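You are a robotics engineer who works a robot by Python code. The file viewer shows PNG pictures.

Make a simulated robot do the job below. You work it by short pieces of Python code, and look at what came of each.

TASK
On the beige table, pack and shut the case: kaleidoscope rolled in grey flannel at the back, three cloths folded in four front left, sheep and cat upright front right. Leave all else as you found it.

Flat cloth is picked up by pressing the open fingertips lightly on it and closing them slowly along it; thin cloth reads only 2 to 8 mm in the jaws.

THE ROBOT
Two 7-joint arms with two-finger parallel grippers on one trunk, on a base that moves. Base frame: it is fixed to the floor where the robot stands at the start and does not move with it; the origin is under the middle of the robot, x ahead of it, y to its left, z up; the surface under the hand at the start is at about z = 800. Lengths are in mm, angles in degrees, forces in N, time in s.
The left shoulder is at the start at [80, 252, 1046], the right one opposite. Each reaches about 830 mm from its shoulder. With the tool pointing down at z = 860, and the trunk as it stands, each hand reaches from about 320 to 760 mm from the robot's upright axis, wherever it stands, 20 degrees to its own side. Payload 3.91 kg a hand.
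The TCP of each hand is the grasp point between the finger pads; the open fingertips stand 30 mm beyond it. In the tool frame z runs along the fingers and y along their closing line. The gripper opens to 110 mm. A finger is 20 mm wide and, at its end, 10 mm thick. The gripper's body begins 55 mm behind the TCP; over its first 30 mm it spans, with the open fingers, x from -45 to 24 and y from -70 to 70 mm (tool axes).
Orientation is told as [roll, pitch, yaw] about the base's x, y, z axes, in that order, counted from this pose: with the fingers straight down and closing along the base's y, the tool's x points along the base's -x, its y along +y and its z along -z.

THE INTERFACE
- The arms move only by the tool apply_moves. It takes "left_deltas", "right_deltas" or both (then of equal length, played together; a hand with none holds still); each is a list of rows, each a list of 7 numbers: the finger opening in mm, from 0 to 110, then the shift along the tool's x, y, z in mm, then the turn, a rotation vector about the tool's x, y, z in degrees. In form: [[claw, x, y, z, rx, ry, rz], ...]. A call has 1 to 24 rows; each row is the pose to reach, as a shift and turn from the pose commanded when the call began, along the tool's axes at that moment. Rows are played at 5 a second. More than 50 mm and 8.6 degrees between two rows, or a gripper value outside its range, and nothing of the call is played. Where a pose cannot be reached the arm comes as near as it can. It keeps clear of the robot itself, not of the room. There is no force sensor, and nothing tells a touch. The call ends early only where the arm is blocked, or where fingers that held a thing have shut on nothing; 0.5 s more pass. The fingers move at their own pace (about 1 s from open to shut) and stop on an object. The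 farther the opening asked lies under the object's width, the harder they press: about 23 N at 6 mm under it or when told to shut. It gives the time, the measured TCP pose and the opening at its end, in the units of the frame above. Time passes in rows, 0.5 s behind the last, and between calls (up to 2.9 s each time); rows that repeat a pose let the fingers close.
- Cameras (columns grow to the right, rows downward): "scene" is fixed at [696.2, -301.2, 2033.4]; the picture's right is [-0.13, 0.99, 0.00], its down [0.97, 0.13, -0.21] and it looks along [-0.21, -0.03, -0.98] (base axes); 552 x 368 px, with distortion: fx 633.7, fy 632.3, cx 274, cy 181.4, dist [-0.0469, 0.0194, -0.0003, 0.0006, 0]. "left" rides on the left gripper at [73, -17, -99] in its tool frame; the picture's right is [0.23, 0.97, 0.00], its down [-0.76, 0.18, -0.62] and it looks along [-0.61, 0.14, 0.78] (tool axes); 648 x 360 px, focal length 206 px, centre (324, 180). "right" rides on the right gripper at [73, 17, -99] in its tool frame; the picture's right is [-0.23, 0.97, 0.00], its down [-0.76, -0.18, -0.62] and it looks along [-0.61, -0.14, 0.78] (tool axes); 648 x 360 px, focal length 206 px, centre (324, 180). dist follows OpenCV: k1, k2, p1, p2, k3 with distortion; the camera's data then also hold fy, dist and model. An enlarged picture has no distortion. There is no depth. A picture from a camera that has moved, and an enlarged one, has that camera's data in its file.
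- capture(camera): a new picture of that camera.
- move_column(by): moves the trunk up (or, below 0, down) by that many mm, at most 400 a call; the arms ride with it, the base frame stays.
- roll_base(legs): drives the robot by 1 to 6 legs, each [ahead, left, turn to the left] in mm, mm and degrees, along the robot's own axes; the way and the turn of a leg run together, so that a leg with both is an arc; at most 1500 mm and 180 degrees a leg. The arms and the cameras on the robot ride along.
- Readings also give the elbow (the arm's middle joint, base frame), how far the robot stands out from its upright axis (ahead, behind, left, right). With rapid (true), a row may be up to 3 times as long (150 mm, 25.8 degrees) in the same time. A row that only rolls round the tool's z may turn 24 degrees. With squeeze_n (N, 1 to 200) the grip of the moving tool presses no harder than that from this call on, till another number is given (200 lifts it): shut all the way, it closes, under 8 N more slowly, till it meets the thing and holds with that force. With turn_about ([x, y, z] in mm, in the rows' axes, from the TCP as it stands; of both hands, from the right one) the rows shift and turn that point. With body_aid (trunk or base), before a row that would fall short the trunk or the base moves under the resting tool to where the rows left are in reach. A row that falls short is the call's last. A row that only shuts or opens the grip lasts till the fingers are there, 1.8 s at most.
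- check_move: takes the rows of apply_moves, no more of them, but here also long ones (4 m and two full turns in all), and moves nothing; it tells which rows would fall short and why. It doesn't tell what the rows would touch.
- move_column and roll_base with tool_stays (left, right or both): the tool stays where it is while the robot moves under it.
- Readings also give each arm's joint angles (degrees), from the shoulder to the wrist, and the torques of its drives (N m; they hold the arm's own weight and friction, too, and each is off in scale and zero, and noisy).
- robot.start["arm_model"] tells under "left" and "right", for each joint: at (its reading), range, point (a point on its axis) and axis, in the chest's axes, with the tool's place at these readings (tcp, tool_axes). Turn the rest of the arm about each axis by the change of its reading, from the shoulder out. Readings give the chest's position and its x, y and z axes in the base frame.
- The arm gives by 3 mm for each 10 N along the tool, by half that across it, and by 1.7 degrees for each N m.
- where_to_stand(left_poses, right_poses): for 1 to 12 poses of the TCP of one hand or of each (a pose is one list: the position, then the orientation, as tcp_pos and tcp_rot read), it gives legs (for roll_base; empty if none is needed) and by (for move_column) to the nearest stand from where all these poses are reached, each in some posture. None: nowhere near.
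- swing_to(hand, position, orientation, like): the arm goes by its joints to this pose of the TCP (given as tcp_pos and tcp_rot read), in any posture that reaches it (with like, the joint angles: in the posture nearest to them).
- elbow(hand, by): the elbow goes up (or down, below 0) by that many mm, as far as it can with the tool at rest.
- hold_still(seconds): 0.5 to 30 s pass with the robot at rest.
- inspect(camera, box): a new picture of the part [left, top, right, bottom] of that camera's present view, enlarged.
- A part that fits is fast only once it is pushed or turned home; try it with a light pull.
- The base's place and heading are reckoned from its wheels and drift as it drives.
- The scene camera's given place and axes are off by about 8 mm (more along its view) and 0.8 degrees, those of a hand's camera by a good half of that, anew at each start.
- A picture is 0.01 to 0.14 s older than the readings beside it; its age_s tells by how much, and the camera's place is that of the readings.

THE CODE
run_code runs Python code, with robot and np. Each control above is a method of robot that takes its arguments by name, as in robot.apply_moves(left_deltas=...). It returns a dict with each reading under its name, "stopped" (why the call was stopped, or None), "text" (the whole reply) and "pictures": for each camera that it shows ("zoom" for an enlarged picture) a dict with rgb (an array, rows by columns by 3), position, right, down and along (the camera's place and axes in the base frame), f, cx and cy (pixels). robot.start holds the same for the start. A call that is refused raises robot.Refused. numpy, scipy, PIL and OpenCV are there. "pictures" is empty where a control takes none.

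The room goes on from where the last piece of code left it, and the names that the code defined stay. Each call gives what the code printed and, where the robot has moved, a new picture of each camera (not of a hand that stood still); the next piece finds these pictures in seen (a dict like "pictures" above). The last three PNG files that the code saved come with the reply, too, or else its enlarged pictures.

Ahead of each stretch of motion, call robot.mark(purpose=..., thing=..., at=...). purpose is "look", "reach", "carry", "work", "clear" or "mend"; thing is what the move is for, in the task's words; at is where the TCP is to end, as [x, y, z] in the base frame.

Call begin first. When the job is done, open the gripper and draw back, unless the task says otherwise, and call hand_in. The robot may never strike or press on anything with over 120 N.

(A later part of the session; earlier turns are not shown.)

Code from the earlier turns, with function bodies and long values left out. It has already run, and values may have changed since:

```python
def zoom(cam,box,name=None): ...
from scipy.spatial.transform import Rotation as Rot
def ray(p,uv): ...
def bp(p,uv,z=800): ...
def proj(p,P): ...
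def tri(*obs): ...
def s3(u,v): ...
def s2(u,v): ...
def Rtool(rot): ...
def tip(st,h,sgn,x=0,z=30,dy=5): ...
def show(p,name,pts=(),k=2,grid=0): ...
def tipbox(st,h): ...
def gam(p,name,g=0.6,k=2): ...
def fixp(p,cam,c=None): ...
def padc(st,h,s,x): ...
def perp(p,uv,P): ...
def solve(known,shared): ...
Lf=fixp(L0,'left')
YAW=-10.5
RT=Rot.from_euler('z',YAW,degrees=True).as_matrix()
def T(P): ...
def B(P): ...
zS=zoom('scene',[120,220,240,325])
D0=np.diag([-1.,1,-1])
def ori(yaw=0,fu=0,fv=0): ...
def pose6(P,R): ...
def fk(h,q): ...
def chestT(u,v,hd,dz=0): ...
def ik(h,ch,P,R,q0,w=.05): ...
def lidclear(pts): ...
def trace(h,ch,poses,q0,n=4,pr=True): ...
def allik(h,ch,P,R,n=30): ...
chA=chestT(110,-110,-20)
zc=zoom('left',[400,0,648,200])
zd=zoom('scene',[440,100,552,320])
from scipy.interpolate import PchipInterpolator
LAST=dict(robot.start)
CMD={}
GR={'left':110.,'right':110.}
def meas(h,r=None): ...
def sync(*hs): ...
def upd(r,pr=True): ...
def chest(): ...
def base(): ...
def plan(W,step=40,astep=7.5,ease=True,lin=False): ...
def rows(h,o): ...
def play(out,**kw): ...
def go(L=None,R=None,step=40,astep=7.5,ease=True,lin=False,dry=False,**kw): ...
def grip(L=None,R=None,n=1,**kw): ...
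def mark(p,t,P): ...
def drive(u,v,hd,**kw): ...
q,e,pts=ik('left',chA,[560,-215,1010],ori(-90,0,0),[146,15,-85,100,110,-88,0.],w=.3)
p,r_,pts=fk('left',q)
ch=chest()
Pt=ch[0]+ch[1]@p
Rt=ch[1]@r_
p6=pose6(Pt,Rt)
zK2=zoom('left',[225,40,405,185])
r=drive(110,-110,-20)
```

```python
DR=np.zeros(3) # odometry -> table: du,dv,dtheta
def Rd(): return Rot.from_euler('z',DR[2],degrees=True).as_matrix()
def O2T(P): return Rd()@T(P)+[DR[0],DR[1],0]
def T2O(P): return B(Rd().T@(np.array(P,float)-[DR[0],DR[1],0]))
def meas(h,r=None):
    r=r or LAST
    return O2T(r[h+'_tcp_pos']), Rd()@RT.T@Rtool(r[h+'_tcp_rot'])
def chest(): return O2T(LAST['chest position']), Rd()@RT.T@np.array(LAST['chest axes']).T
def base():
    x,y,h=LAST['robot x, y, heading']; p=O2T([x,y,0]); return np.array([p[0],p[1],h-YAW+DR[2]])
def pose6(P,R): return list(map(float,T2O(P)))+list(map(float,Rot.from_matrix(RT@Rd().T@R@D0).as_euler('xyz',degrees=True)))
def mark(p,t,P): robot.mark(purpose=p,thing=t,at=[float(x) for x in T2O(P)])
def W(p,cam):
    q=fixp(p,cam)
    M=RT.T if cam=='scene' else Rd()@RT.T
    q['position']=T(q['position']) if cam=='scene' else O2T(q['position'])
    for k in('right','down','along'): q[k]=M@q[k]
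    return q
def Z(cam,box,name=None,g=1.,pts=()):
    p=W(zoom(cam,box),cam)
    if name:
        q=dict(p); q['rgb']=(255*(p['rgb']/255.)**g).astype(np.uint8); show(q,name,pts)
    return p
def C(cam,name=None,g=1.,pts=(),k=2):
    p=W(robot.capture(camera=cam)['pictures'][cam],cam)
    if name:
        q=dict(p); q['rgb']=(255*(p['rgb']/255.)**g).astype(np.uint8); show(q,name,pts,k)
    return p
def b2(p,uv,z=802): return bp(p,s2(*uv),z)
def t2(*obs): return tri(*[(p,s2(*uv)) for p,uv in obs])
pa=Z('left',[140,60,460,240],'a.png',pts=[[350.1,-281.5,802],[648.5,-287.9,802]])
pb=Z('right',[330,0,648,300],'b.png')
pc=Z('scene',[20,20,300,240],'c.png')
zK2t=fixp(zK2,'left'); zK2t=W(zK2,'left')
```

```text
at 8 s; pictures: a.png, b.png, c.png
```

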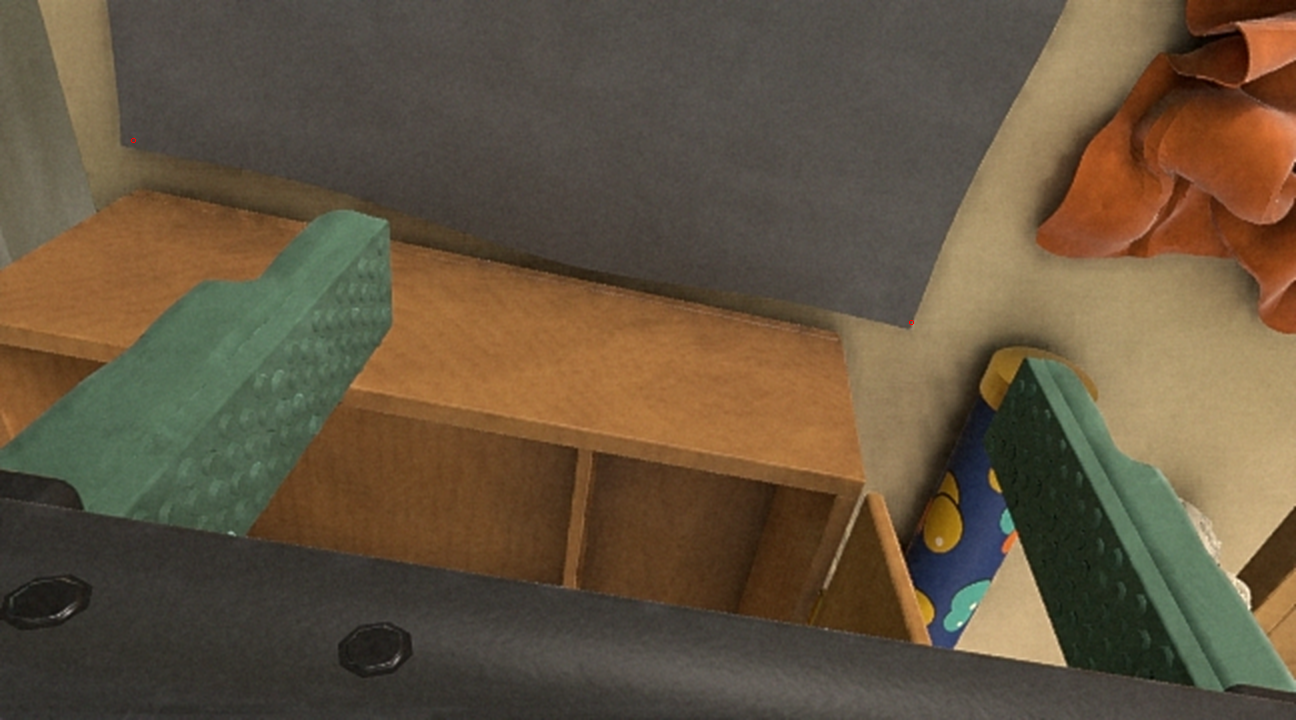

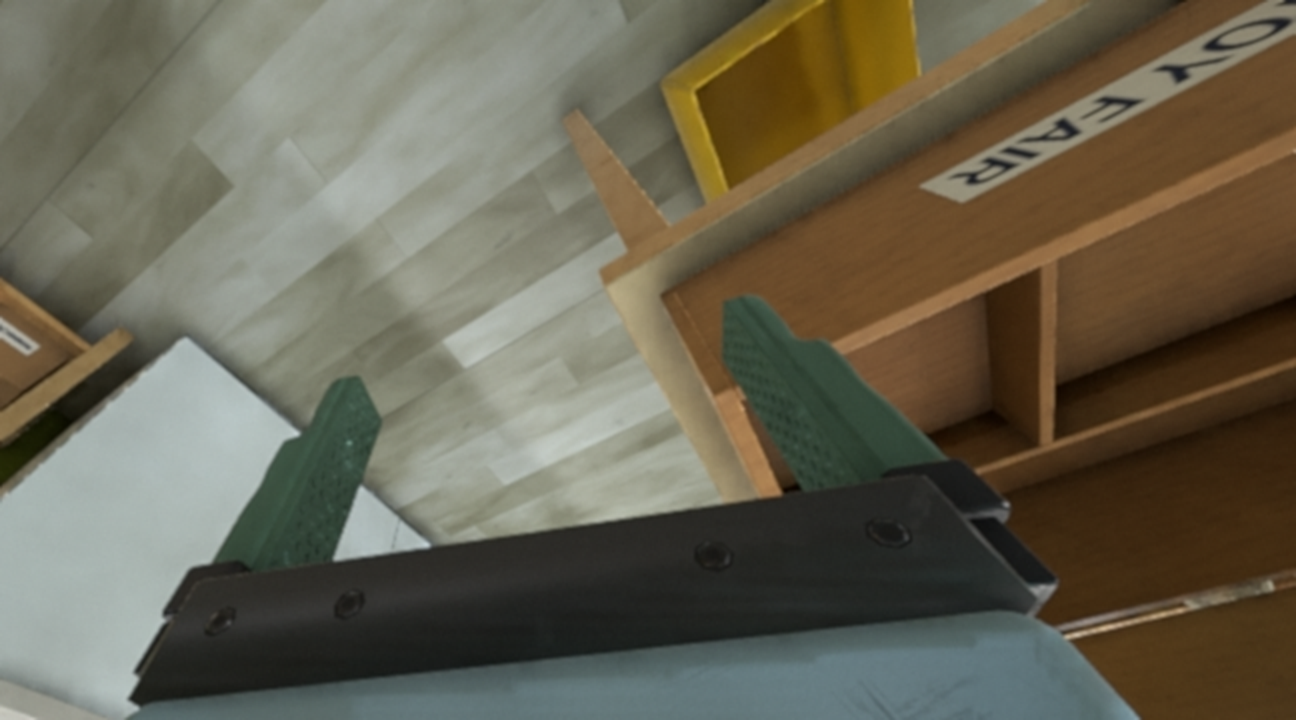

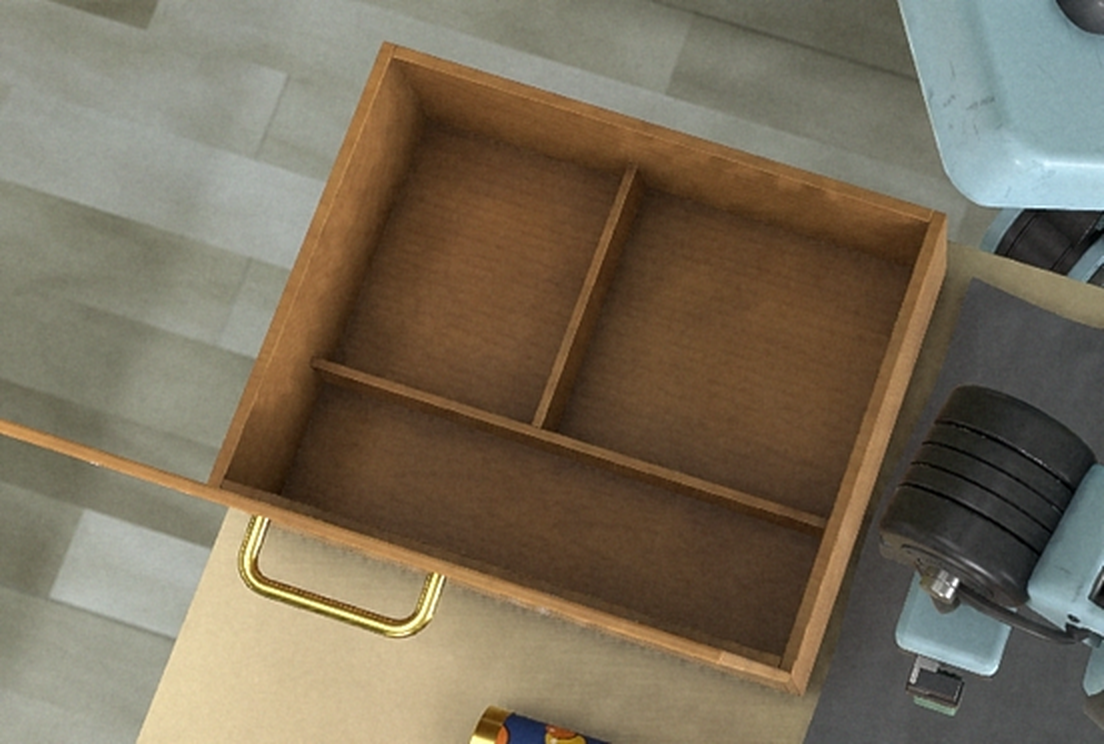

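```python
print(b2(pa,(123,145)),b2(pa,(910,328)))
for uv in [(385,42),(946,213),(803,695),(207,484),(394,56),(931,222),(782,665),(222,481)]: print(b2(pc,uv,900))
for uv in [(316,361),(826,523),(537,427),(632,167)]: print('div',b2(pc,uv,847))
print('rim',t2((pc,(803,695)),(pa,(864,483))),t2((pc,(826,523)),(pa,(585,449))))
Rk=ori(-90,5,28); Pk=np.array([707.5,-345,840.])
Ppre=Pk-Rk[:,2]*60
mark('reach','kaleidoscope',Ppre)
path=[([640,-205,960],ori(-90,2,12),90),([705,-245,925],ori(-90,5,24),75),(Ppre,Rk,72)]
go(L=path,dry=True)
```

```text
[ 346.1 -284.1  802. ] [ 648.6 -290.5  802. ]
[ 350.8 -637.2  900. ]
[ 348.9 -299.6  900. ]
[ 632.3 -288.   900. ]
[ 623.9 -637.1  900. ]
[ 357.2 -629.2  900. ]
[ 356.6 -306.   900. ]
[ 620.4 -304.1  900. ]
[ 619.7 -629.9  900. ]
div [ 530.4 -625.9  847. ]
div [ 529.3 -312.9  847. ]
div [ 527.6 -489.9  847. ]
div [ 361.1 -491.3  847. ]
rim (array([ 626.2, -292.1,  904.7]), [7.9, 7.9]) (array([ 535.4, -307.2,  899.3]), [3.3, 3.3])
8 rows; every row is in reach
at 8 s; pictures: scene
```

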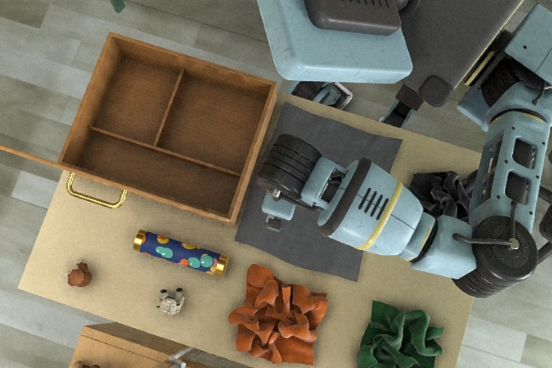

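```python
go(L=path,step=35)
pa=C('left','a.png',pts=[[706,v,823] for v in (-287,-345,-380,-472)]+[[684,-300,823],[727,-300,823]])
```

```text
t 10.1 stopped None
  left [ 712.6 -317.9  892.5] err [ 0.  -1.  -0.3] w 72.1 q [122.  17. -85.  69. 102. -69. -20.] elb [ 604.   53. 1041.]
  right [ 283.8 -684.3  958.6] err [-0.1 -0.   0.3] w 109.9 q [ 52. 116. -17. 119. 113. -81.  20.] elb [ -22. -652. 1183.]
at 10 s; pictures: scene, left, a.png
```

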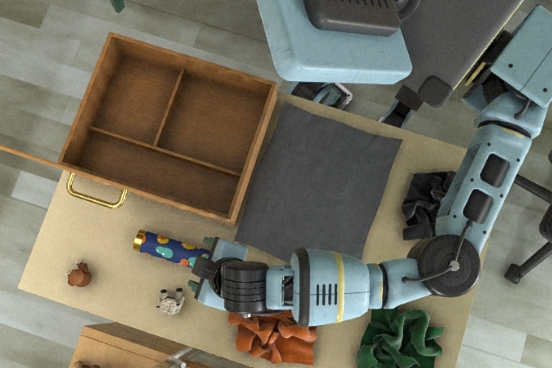

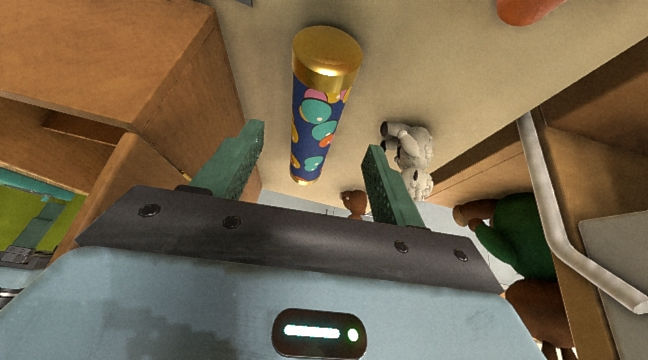

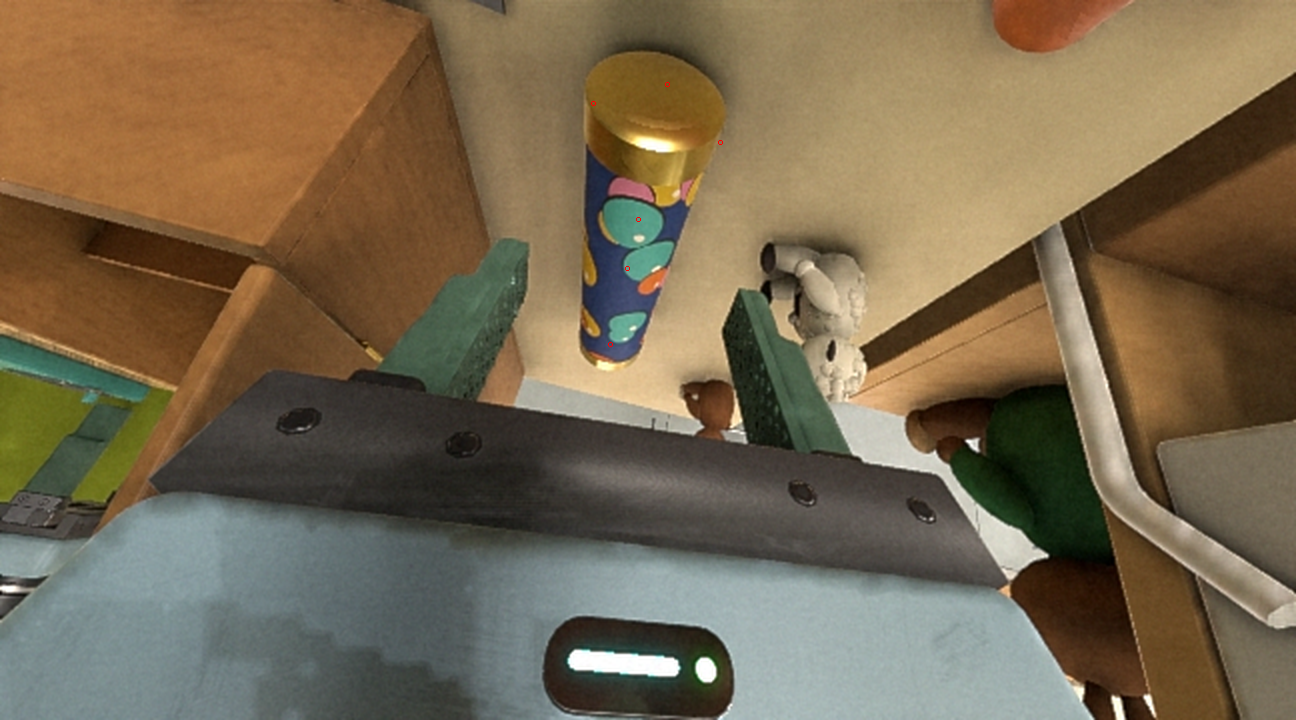

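```python
print('flannel corner',b2(pa,(505,14),802),b2(pa,(505,14),805))
print('case bottom corner',b2(pa,(430,17),801),b2(pa,(430,17),804))
o,d1=ray(pa,s2(585,100));o,d2=ray(pa,s2(724,108)); a=np.arccos(d1@d2)/2; dm=(d1+d2)/np.linalg.norm(d1+d2); print('cap centre',o+dm*22/np.sin(a))
o,d1=ray(pa,s2(579,345));o,d2=ray(pa,s2(642,350)); a=np.arccos(d1@d2)/2; dm=(d1+d2)/np.linalg.norm(d1+d2); print('far cap',o+dm*22/np.sin(a),bp(pa,s2(610,347),824))
zSt=W(zS,'scene')
print('ear',t2((zSt,(541,599)),(pa,(831,350))),'foot',t2((zSt,(548,491)),(pa,(768,258))))
```

```text
flannel corner [ 649.2 -294.5  802. ] [ 650.5 -292.7  805. ]
case bottom corner [ 622.1 -303.3  801. ] [ 623.9 -301.3  804. ]
cap centre [ 703.1 -296.3  819.7]
far cap [ 706.4 -472.1  824.9] [ 705.7 -473.6  824. ]
ear (array([ 795.8, -342.7,  861. ]), [2.5, 2.5]) foot (array([ 771. , -357.1,  812. ]), [1.8, 1.8])
at 10 s; pictures: none, as the robot has not moved
```

```python
DR[:]=[1.5,3,0]; sync()
Pk=np.array([707,-345,839.5])
mark('reach','kaleidoscope',Pk)
go(L=[(Pk,Rk,72)],step=25)
grip(L=30)
print(LAST['left_gripper_width'])
pa=C('left','a.png')
```

```text
t 11.2 stopped None
  left [ 707.5 -343.8  839.6] err [0.5 1.2 0.1] w 72.1 q [118.  12. -88.  64. 100. -64. -22.] elb [ 597.   24. 1016.]
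  right [ 285.4 -681.4  958.3] err [ 0.1 -0.1 -0.3] w 109.9 q [ 52. 116. -17. 119. 113. -81.  20.] elb [ -23. -652. 1184.]
t 11.9 stopped None
  left [ 707.3 -344.   839.7] err [0.3 1.  0.2] w 45.1 q [118.  12. -88.  64. 100. -64. -22.] elb [ 597.   24. 1016.]
  right [ 285.4 -681.4  958.5] err [ 0.1 -0.1 -0.1] w 109.9 q [ 52. 116. -17. 119. 113. -81.  20.] elb [ -23. -652. 1184.]
45.1
at 12 s; pictures: scene, left, a.png
```

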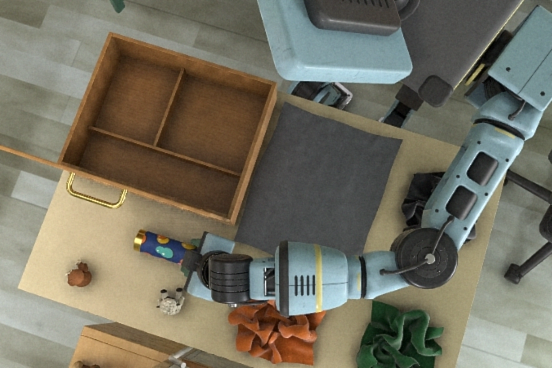

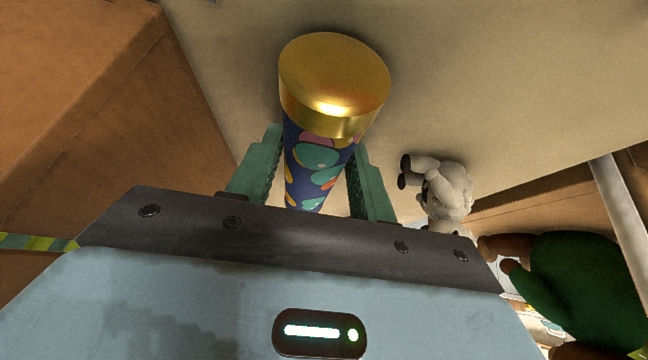

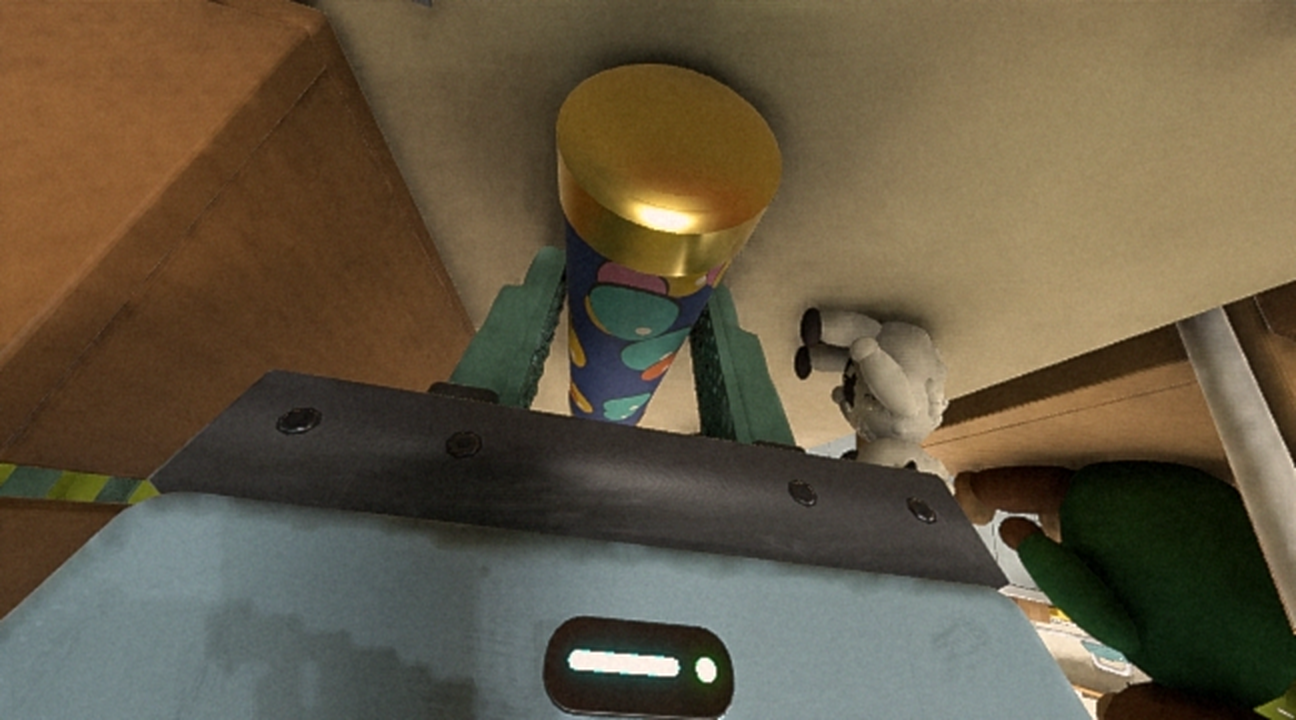

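```python
mark('carry','kaleidoscope',[467,-125,842])
path=[([709,-325,885],Rk),([709,-200,905],Rk),([690,-128,900],Rk),([560,-125,885],ori(-90,0,28))]
go(L=path,step=40)
r=drive(25,-60,0,tool_stays='left')
pa=C('left','a.png',pts=[[350.1,-281.5,802],[648.5,-287.9,802]])
```

```text
t 14.6 stopped None
  left [ 560.5 -124.1  885. ] err [ 0.5  0.9 -0. ] w 45.1 q [122.  56. -87. 132.  88. -64.   6.] elb [ 560.  271. 1041.]
  right [ 285.5 -681.4  958.7] err [ 0.2 -0.1  0.1] w 109.9 q [ 52. 116. -17. 119. 113. -81.  20.] elb [ -23. -652. 1183.]
t 18.1 stopped None
  left [ 559.9 -125.4  885.2] err [0. 0. 0.] w 45.1 q [121.  14. -86.  85.  97. -67. -21.] elb [ 429.  240. 1034.]
  right [ 383.4 -538.3  958.4] err [0. 0. 0.] w 109.9 q [ 52. 116. -17. 119. 113. -81.  20.] elb [  83. -617. 1184.]
base [ 23.1 -60.    0.1]
at 18 s; pictures: scene, right, left, a.png
```

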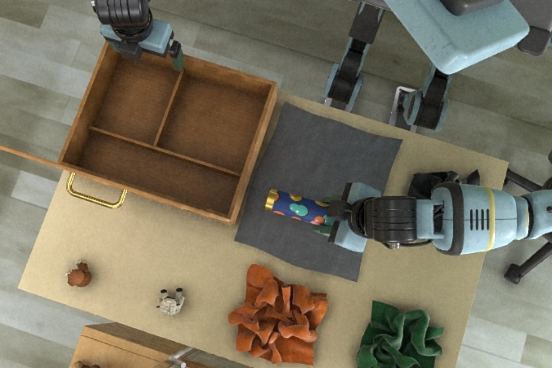

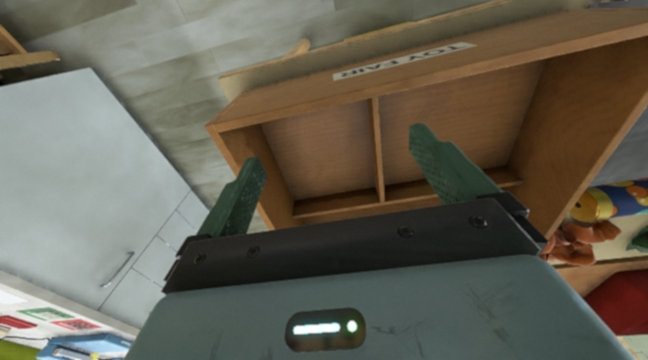

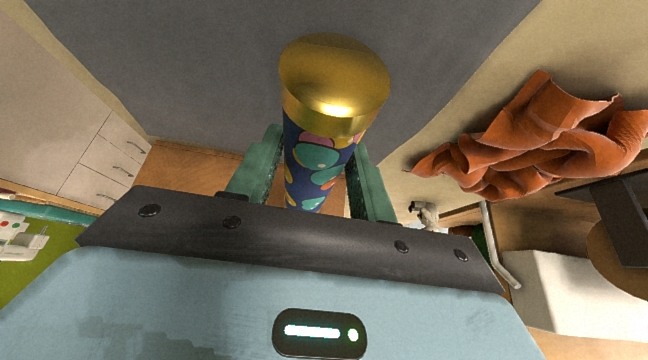

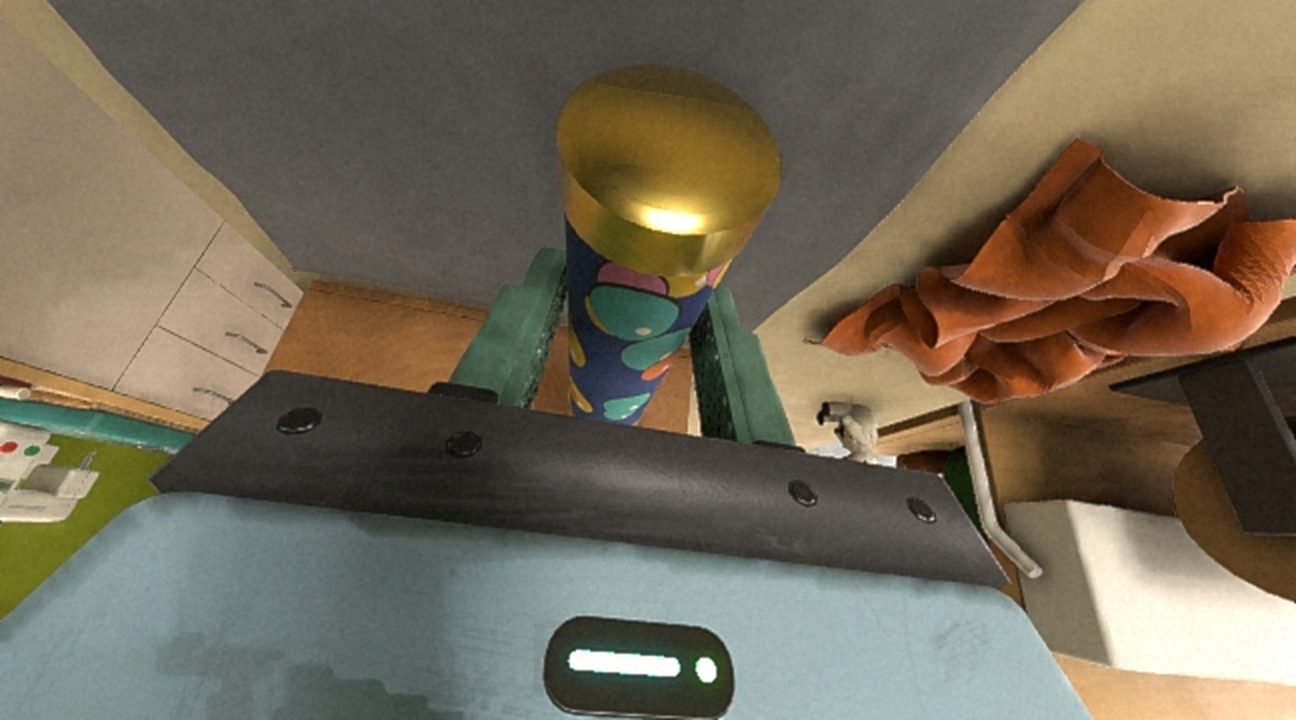

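```python
def fingers(h):
    P,R=meas(h); w=LAST[h+'_gripper_width']/2
    return [P+R@np.array([x,s*w,30]) for s in(-1,1) for x in(-10,10)]
pc=Z('scene',[225,90,425,290],'a.png',pts=fingers('left')+[[560,-253,868.5]])
zOs=Z('left',[390,50,648,215],'b.png')
```

```text
at 18 s; pictures: a.png, b.png
```

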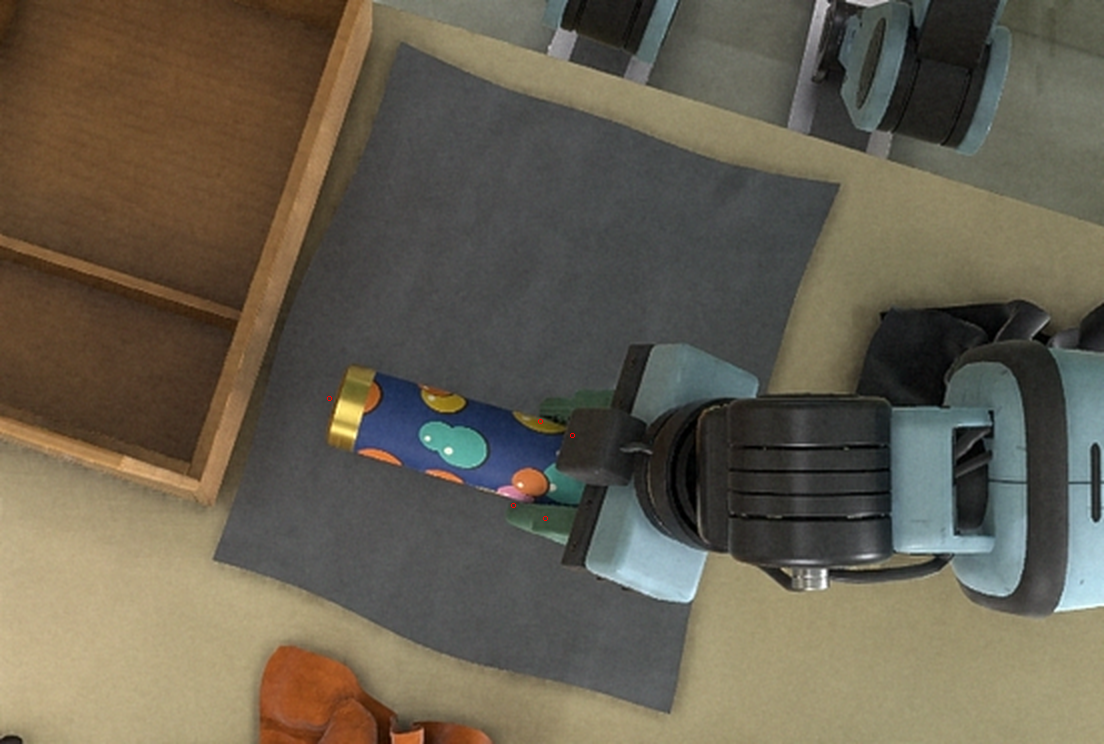

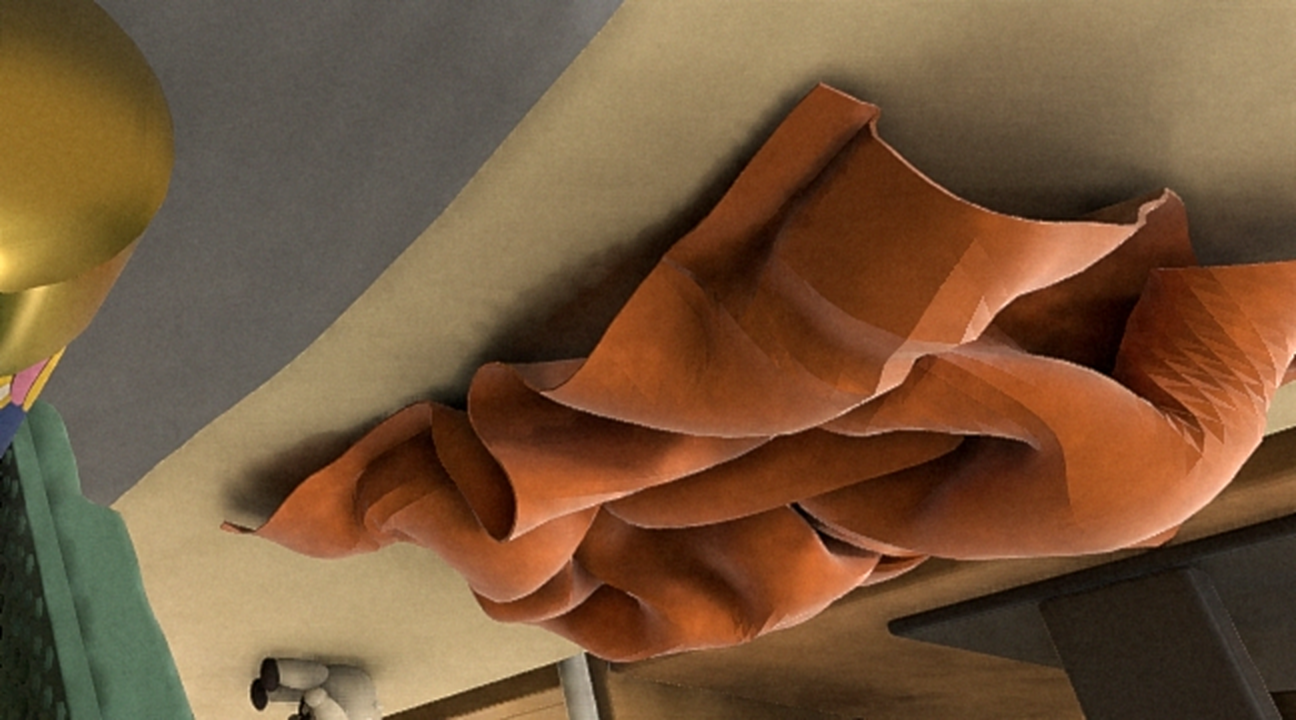

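```python
print([b2(pc,uv) for uv in [(403,42),(470,77),(600,120),(720,165),(839,185),(669,713),(450,655),(215,560),(290,320),(760,420)]])
print(b2(pc,(353,366),868),b2(pc,(330,446),868))
Rk0=ori(-90,0,28)
mark('carry','kaleidoscope',[467,-127,841])
go(L=[([490,-127,868],Rk0),([467,-127,841],Rk0)],step=28)
mark('clear','kaleidoscope',[460,-105,890])
grip(L=62)
go(L=[([467,-118,870],Rk0),([440,-100,895],ori(-90,0,18),40),([385,-88,870],ori(-90,0,5),30)],step=35)
pc=Z('scene',[225,90,425,290],'a.png',pts=fingers('left'))
```

```text
[array([ 348.5, -281.5,  802. ]), array([ 356.2, -240.5,  802. ]), array([ 357.5, -165.6,  802. ]), array([361.5, -96.2, 802. ]), array([352.2, -31.7, 802. ]), array([652.1, -37.9, 802. ]), array([ 659. , -155.1,  802. ]), array([ 650.3, -287.7,  802. ]), array([ 515.7, -291.1,  802. ]), array([489.5, -36.2, 802. ])]
[ 540.5 -246.9  868. ] [ 582.9 -245.1  868. ]
t 19.4 stopped None
  left [ 467.  -127.3  840.9] err [ 0.  -0.3 -0.1] w 45.1 q [118.  18. -91. 106.  86. -61.  -3.] elb [ 424.  264. 1016.]
  right [ 383.4 -538.   958.7] err [-0.1  0.3  0.3] w 109.9 q [ 52. 116. -17. 119. 113. -81.  20.] elb [  83. -616. 1183.]
t 20.0 stopped None
  left [ 467.  -127.6  841. ] err [-0.  -0.6  0. ] w 62.1 q [118.  18. -91. 106.  86. -61.  -3.] elb [ 424.  264. 1016.]
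  right [ 383.3 -538.   958.5] err [-0.2  0.3  0.1] w 109.9 q [ 52. 116. -17. 119. 113. -81.  20.] elb [  83. -617. 1183.]
t 21.4 stopped None
  left [384.7 -87.4 869.5] err [-0.3  0.6 -0.5] w 29.7 q [130.  12. -94. 117.  93. -80.  15.] elb [ 429.  231. 1082.]
  right [ 383.3 -537.9  958.4] err [-0.2  0.4  0. ] w 109.9 q [ 52. 116. -17. 119. 113. -81.  20.] elb [  83. -617. 1184.]
at 21 s; pictures: scene, left, a.png
```

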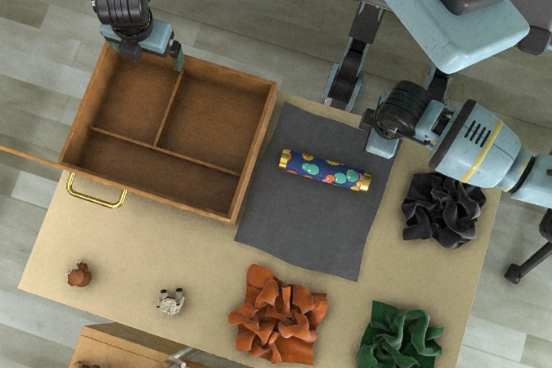

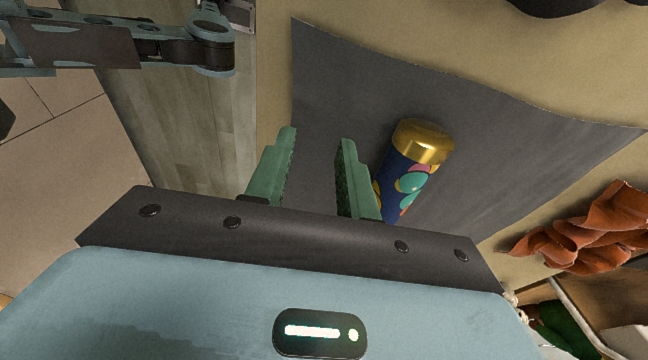

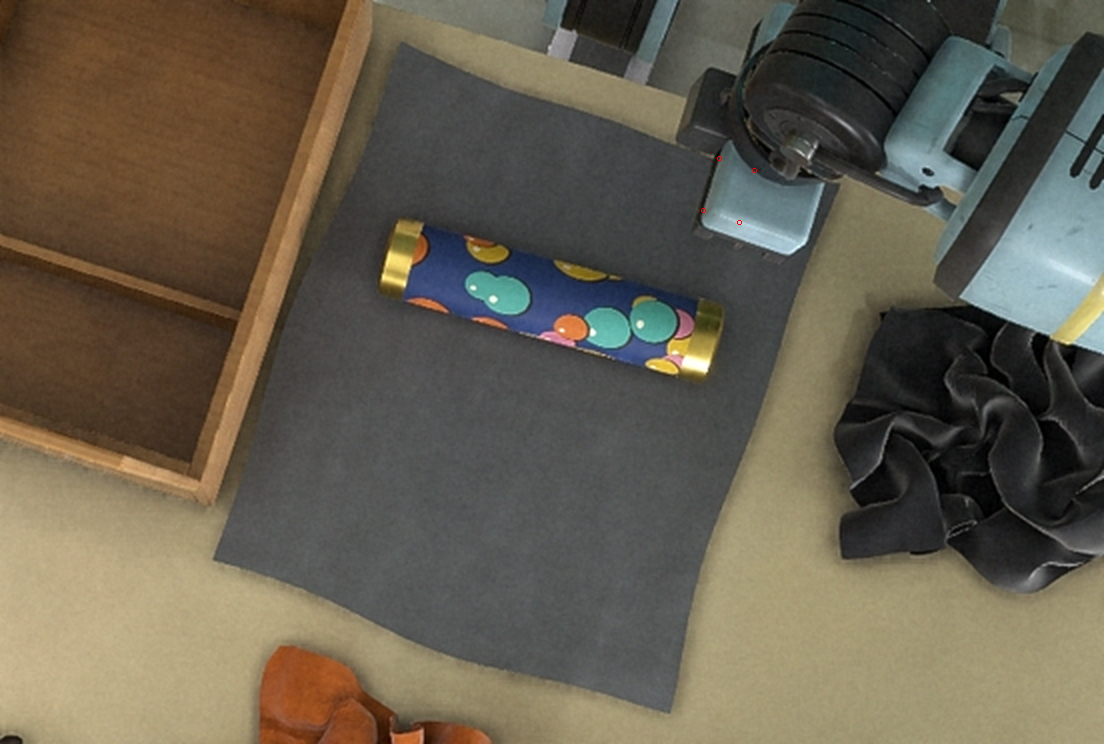

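```python
print(b2(pc,(408,219),825),b2(pc,(386,294),825),b2(pc,(716,301),825),b2(pc,(698,380),825))
ch=chest(); Pt=np.array([385,-245,1005.]); Rt=ori(90)
q,e,pts=ik('right',ch,Pt,Rt,[135,41,-95,130,100,-85,5.],w=.1); print(q,e,pts[3])
q0=np.array(LAST['right_joint angles'])
for t in np.linspace(0,1,9):
    p,r_,pts=fk('right',q0+(q-q0)*t); print(np.round(ch[0]+ch[1]@p),np.round(ch[1]@r_[:,2],2).tolist(),np.round(ch[0]+ch[1]@pts[3]))
```

```text
[ 448.5 -246.7  825. ] [ 490.9 -245.2  825. ] [440.4 -78.6 825. ] [483.9 -75.5 825. ]
[146.3  49.2 -84.8 129.7 116.3 -97.4  -7. ] 0.07470236263402842 [ 321.5 -542.4 1142.4]
[ 383. -538.  959.] [0.01, -0.0, -1.0] [  85. -614. 1184.]
[ 382. -515.  942.] [0.03, 0.15, -0.99] [  81. -632. 1135.]
[ 389. -479.  932.] [0.03, 0.27, -0.96] [  96. -642. 1089.]
[ 399. -434.  931.] [0.01, 0.36, -0.93] [ 127. -643. 1054.]
[ 407. -385.  940.] [-0.02, 0.4, -0.92] [ 170. -637. 1036.]
[ 409. -338.  955.] [-0.06, 0.38, -0.92] [ 218. -623. 1036.]
[ 405. -297.  973.] [-0.08, 0.3, -0.95] [ 263. -602. 1056.]
[ 396. -265.  990.] [-0.06, 0.17, -0.98] [ 300. -575. 1092.]
[ 385. -245. 1005.] [0.0, -0.0, -1.0] [ 321. -542. 1142.]
at 21 s; pictures: none, as the robot has not moved
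```

```python
mark('reach','grey flannel',[378,-222,831])
P,R_=CMD['right']
go(R=[(P+[8,20,35],R_,30)],step=40,ease=False)
Pt=np.array([382,-245,975.])
q,e,pts=ik('right',chest(),Pt,Rt,[142,47,-90,130,108,-92,-3.],w=.1)
p6=pose6(Pt,Rt)
r=robot.swing_to(hand='right',position=p6[:3],orientation=p6[3:],like=list(map(float,q))); CMD['right']=(Pt,Rt); upd(r)
pa=C('right','a.png',pts=[[348.5,-281.5,802],[352.2,-31.7,802],[650.3,-287.7,802]])
pb=C('left','b.png',pts=[[348.5,-281.5,802],[352.2,-31.7,802],[652.1,-37.9,802]])
```

```text
t 22.4 stopped None
  left [385.1 -87.7 869.7] err [ 0.1  0.3 -0.3] w 29.7 q [130.  12. -94. 116.  94. -80.  14.] elb [ 429.  231. 1082.]
  right [ 390.4 -517.9  993.9] err [-1.   0.3  0.5] w 29.7 q [ 47. 117.  -7. 118. 117. -85.  22.] elb [  93. -611. 1197.]
t 26.7 stopped None
  left [385.1 -87.5 869.8] err [ 0.1  0.5 -0.2] w 29.7 q [131.  12. -94. 116.  94. -80.  14.] elb [ 428.  231. 1085.]
  right [ 382.  -244.9  974.9] err [-0.   0.1 -0.1] w 29.7 q [142.  50. -85. 133. 112. -96.  -5.] elb [ 324. -548. 1122.]
at 27 s; pictures: scene, right, a.png, b.png
```

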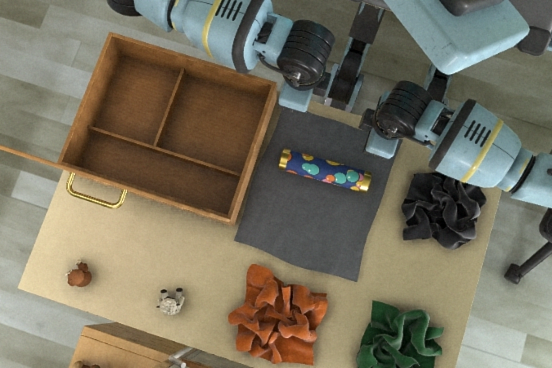

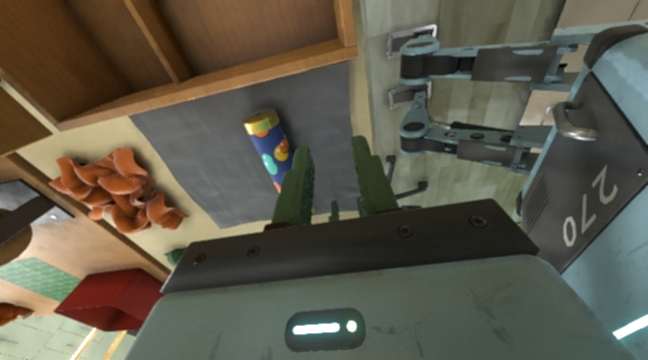

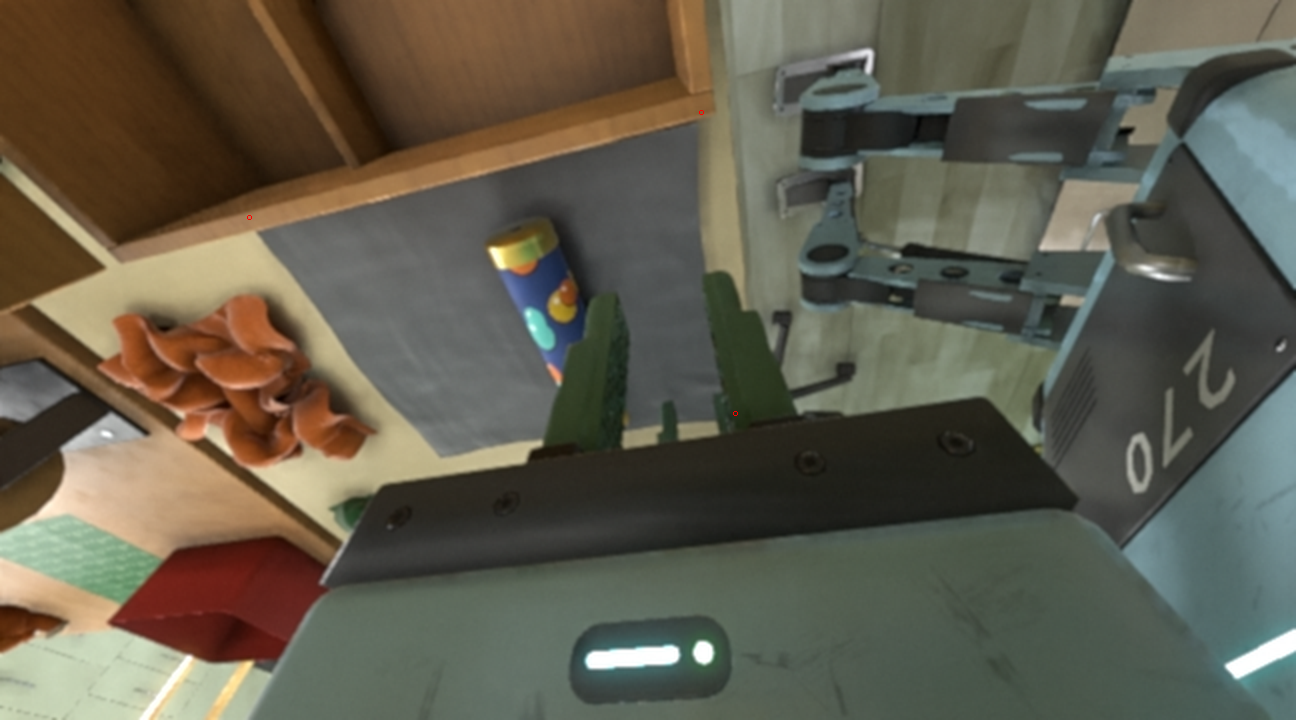

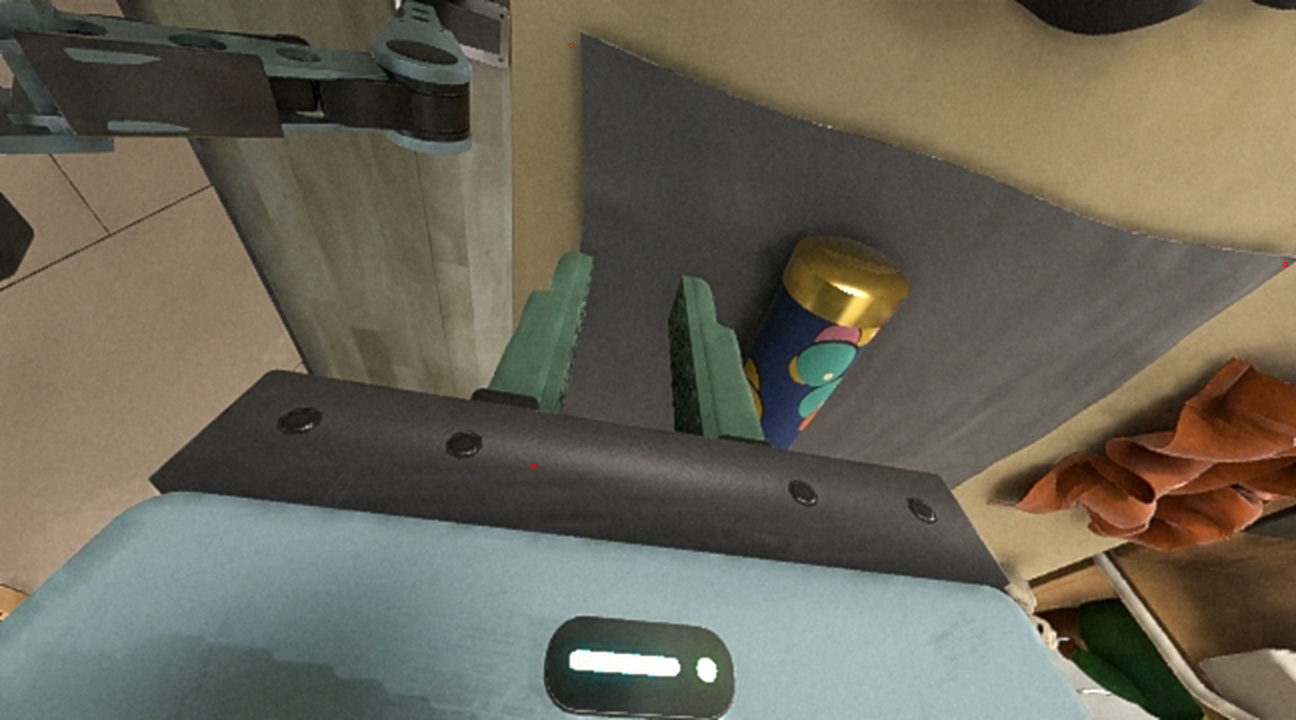

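```python
def reg(p,obs):
    A=np.zeros((3,3));b=np.zeros(3)
    for uv,X in obs:
        o,d=ray(p,s2(*uv)); M=(np.eye(3)-np.outer(d,d))/np.linalg.norm(np.array(X)-o)**2; A+=M; b+=M@(np.array(X)-o)
    t=np.linalg.solve(A,b)
    print('camera true minus told',t,'res',[round(float(np.linalg.norm(perp(p,s2(*uv),np.array(X)-t))),1) for uv,X in obs]); return t
kend=(b2(pc,(716,301),825)+b2(pc,(698,380),825))/2
reg(pb,[((582,33),[352.2,-31.7,802]),((1296,259),[652.1,-37.9,802])])
reg(pa,[((440,456),[652.1,-37.9,802]),((696,92),[356.6,-306,900]),((116,246),[620.4,-304.1,900]),((354,163),[529.3,-310,847])])
print('edge L',[b2(pb,uv) for uv in [(582,33),(582,150),(581,250)]],'table edge',b2(pb,(512,100),801))
print('edge R',[b2(pa,uv) for uv in [(697,125),(698,200),(703,265)]],'table edge',b2(pa,(738,200),801))
PL=np.array([381,-90,836.]);PR=np.array([378,-222,836.])
go(L=[(PL+[2,0,20],ori(-90),30),(PL,ori(-90),30)],R=[(PR+[2,-3,40],ori(90),30),(PR,ori(90),30)],dry=True);
```

```text
camera true minus told [-2.8 -3.6  1.3] res [0.2, 0.7]
camera true minus told [-0.6 -3.4  0.5] res [3.6, 0.2, 1.4, 1.6]
edge L [array([355.2, -27.8, 802. ]), array([359. , -61.2, 802. ]), array([ 363.1, -101.2,  802. ])] table edge [333.8 -51.2 801. ]
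edge R [array([ 351.8, -275.9,  802. ]), array([ 357.5, -233.5,  802. ]), array([ 360.6, -187.8,  802. ])] table edge [ 332.1 -227.5  801. ]
5 rows; every row is in reach
at 27 s; pictures: scene
```

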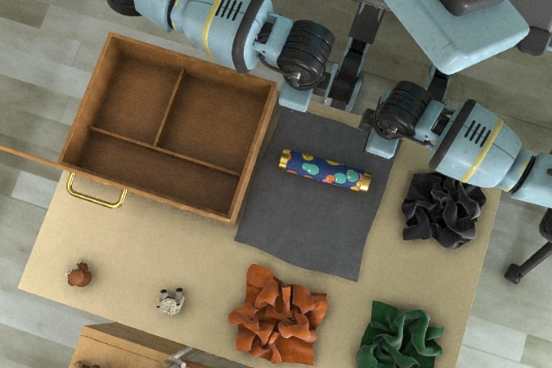

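```python
DR[:]=[0,-.5,0]; sync()
PL=np.array([382,-92,830.]);PR=np.array([378,-224,830.])
mark('reach','grey flannel',PR)
go(L=[(PL+[1,0,22],ori(-90),30),(PL+[0,0,7],ori(-90),30),(PL,)],R=[(PR+[1,-2,40],ori(90),30),(PR+[0,0,7],ori(90),30),(PR,)],step=[45,30,7])
print(LAST['left_joint torques'],LAST['right_joint torques'])
pa=Z('right',[230,70,450,230],'a.png');pb=Z('left',[210,70,430,230],'b.png')
```

```text
t 28.1 stopped None
  left [381.5 -92.3 832.2] err [-0.5 -0.3  2.2] w 29.7 q [128.   8. -98. 114.  91. -81.  15.] elb [ 432.  209. 1070.]
  right [ 377.9 -223.7  833.5] err [-0.1  0.3  3.5] w 29.4 q [127.  46. -98. 137.  87. -84.   1.] elb [ 355. -529. 1056.]
[14.2, 2.04, 7.05, 0.44, -0.09, 0.13, -0.05] [9.74, -1.76, 4.16, 0.31, 0.12, 0.15, -0.06]
at 28 s; pictures: scene, right, left, a.png, b.png
```

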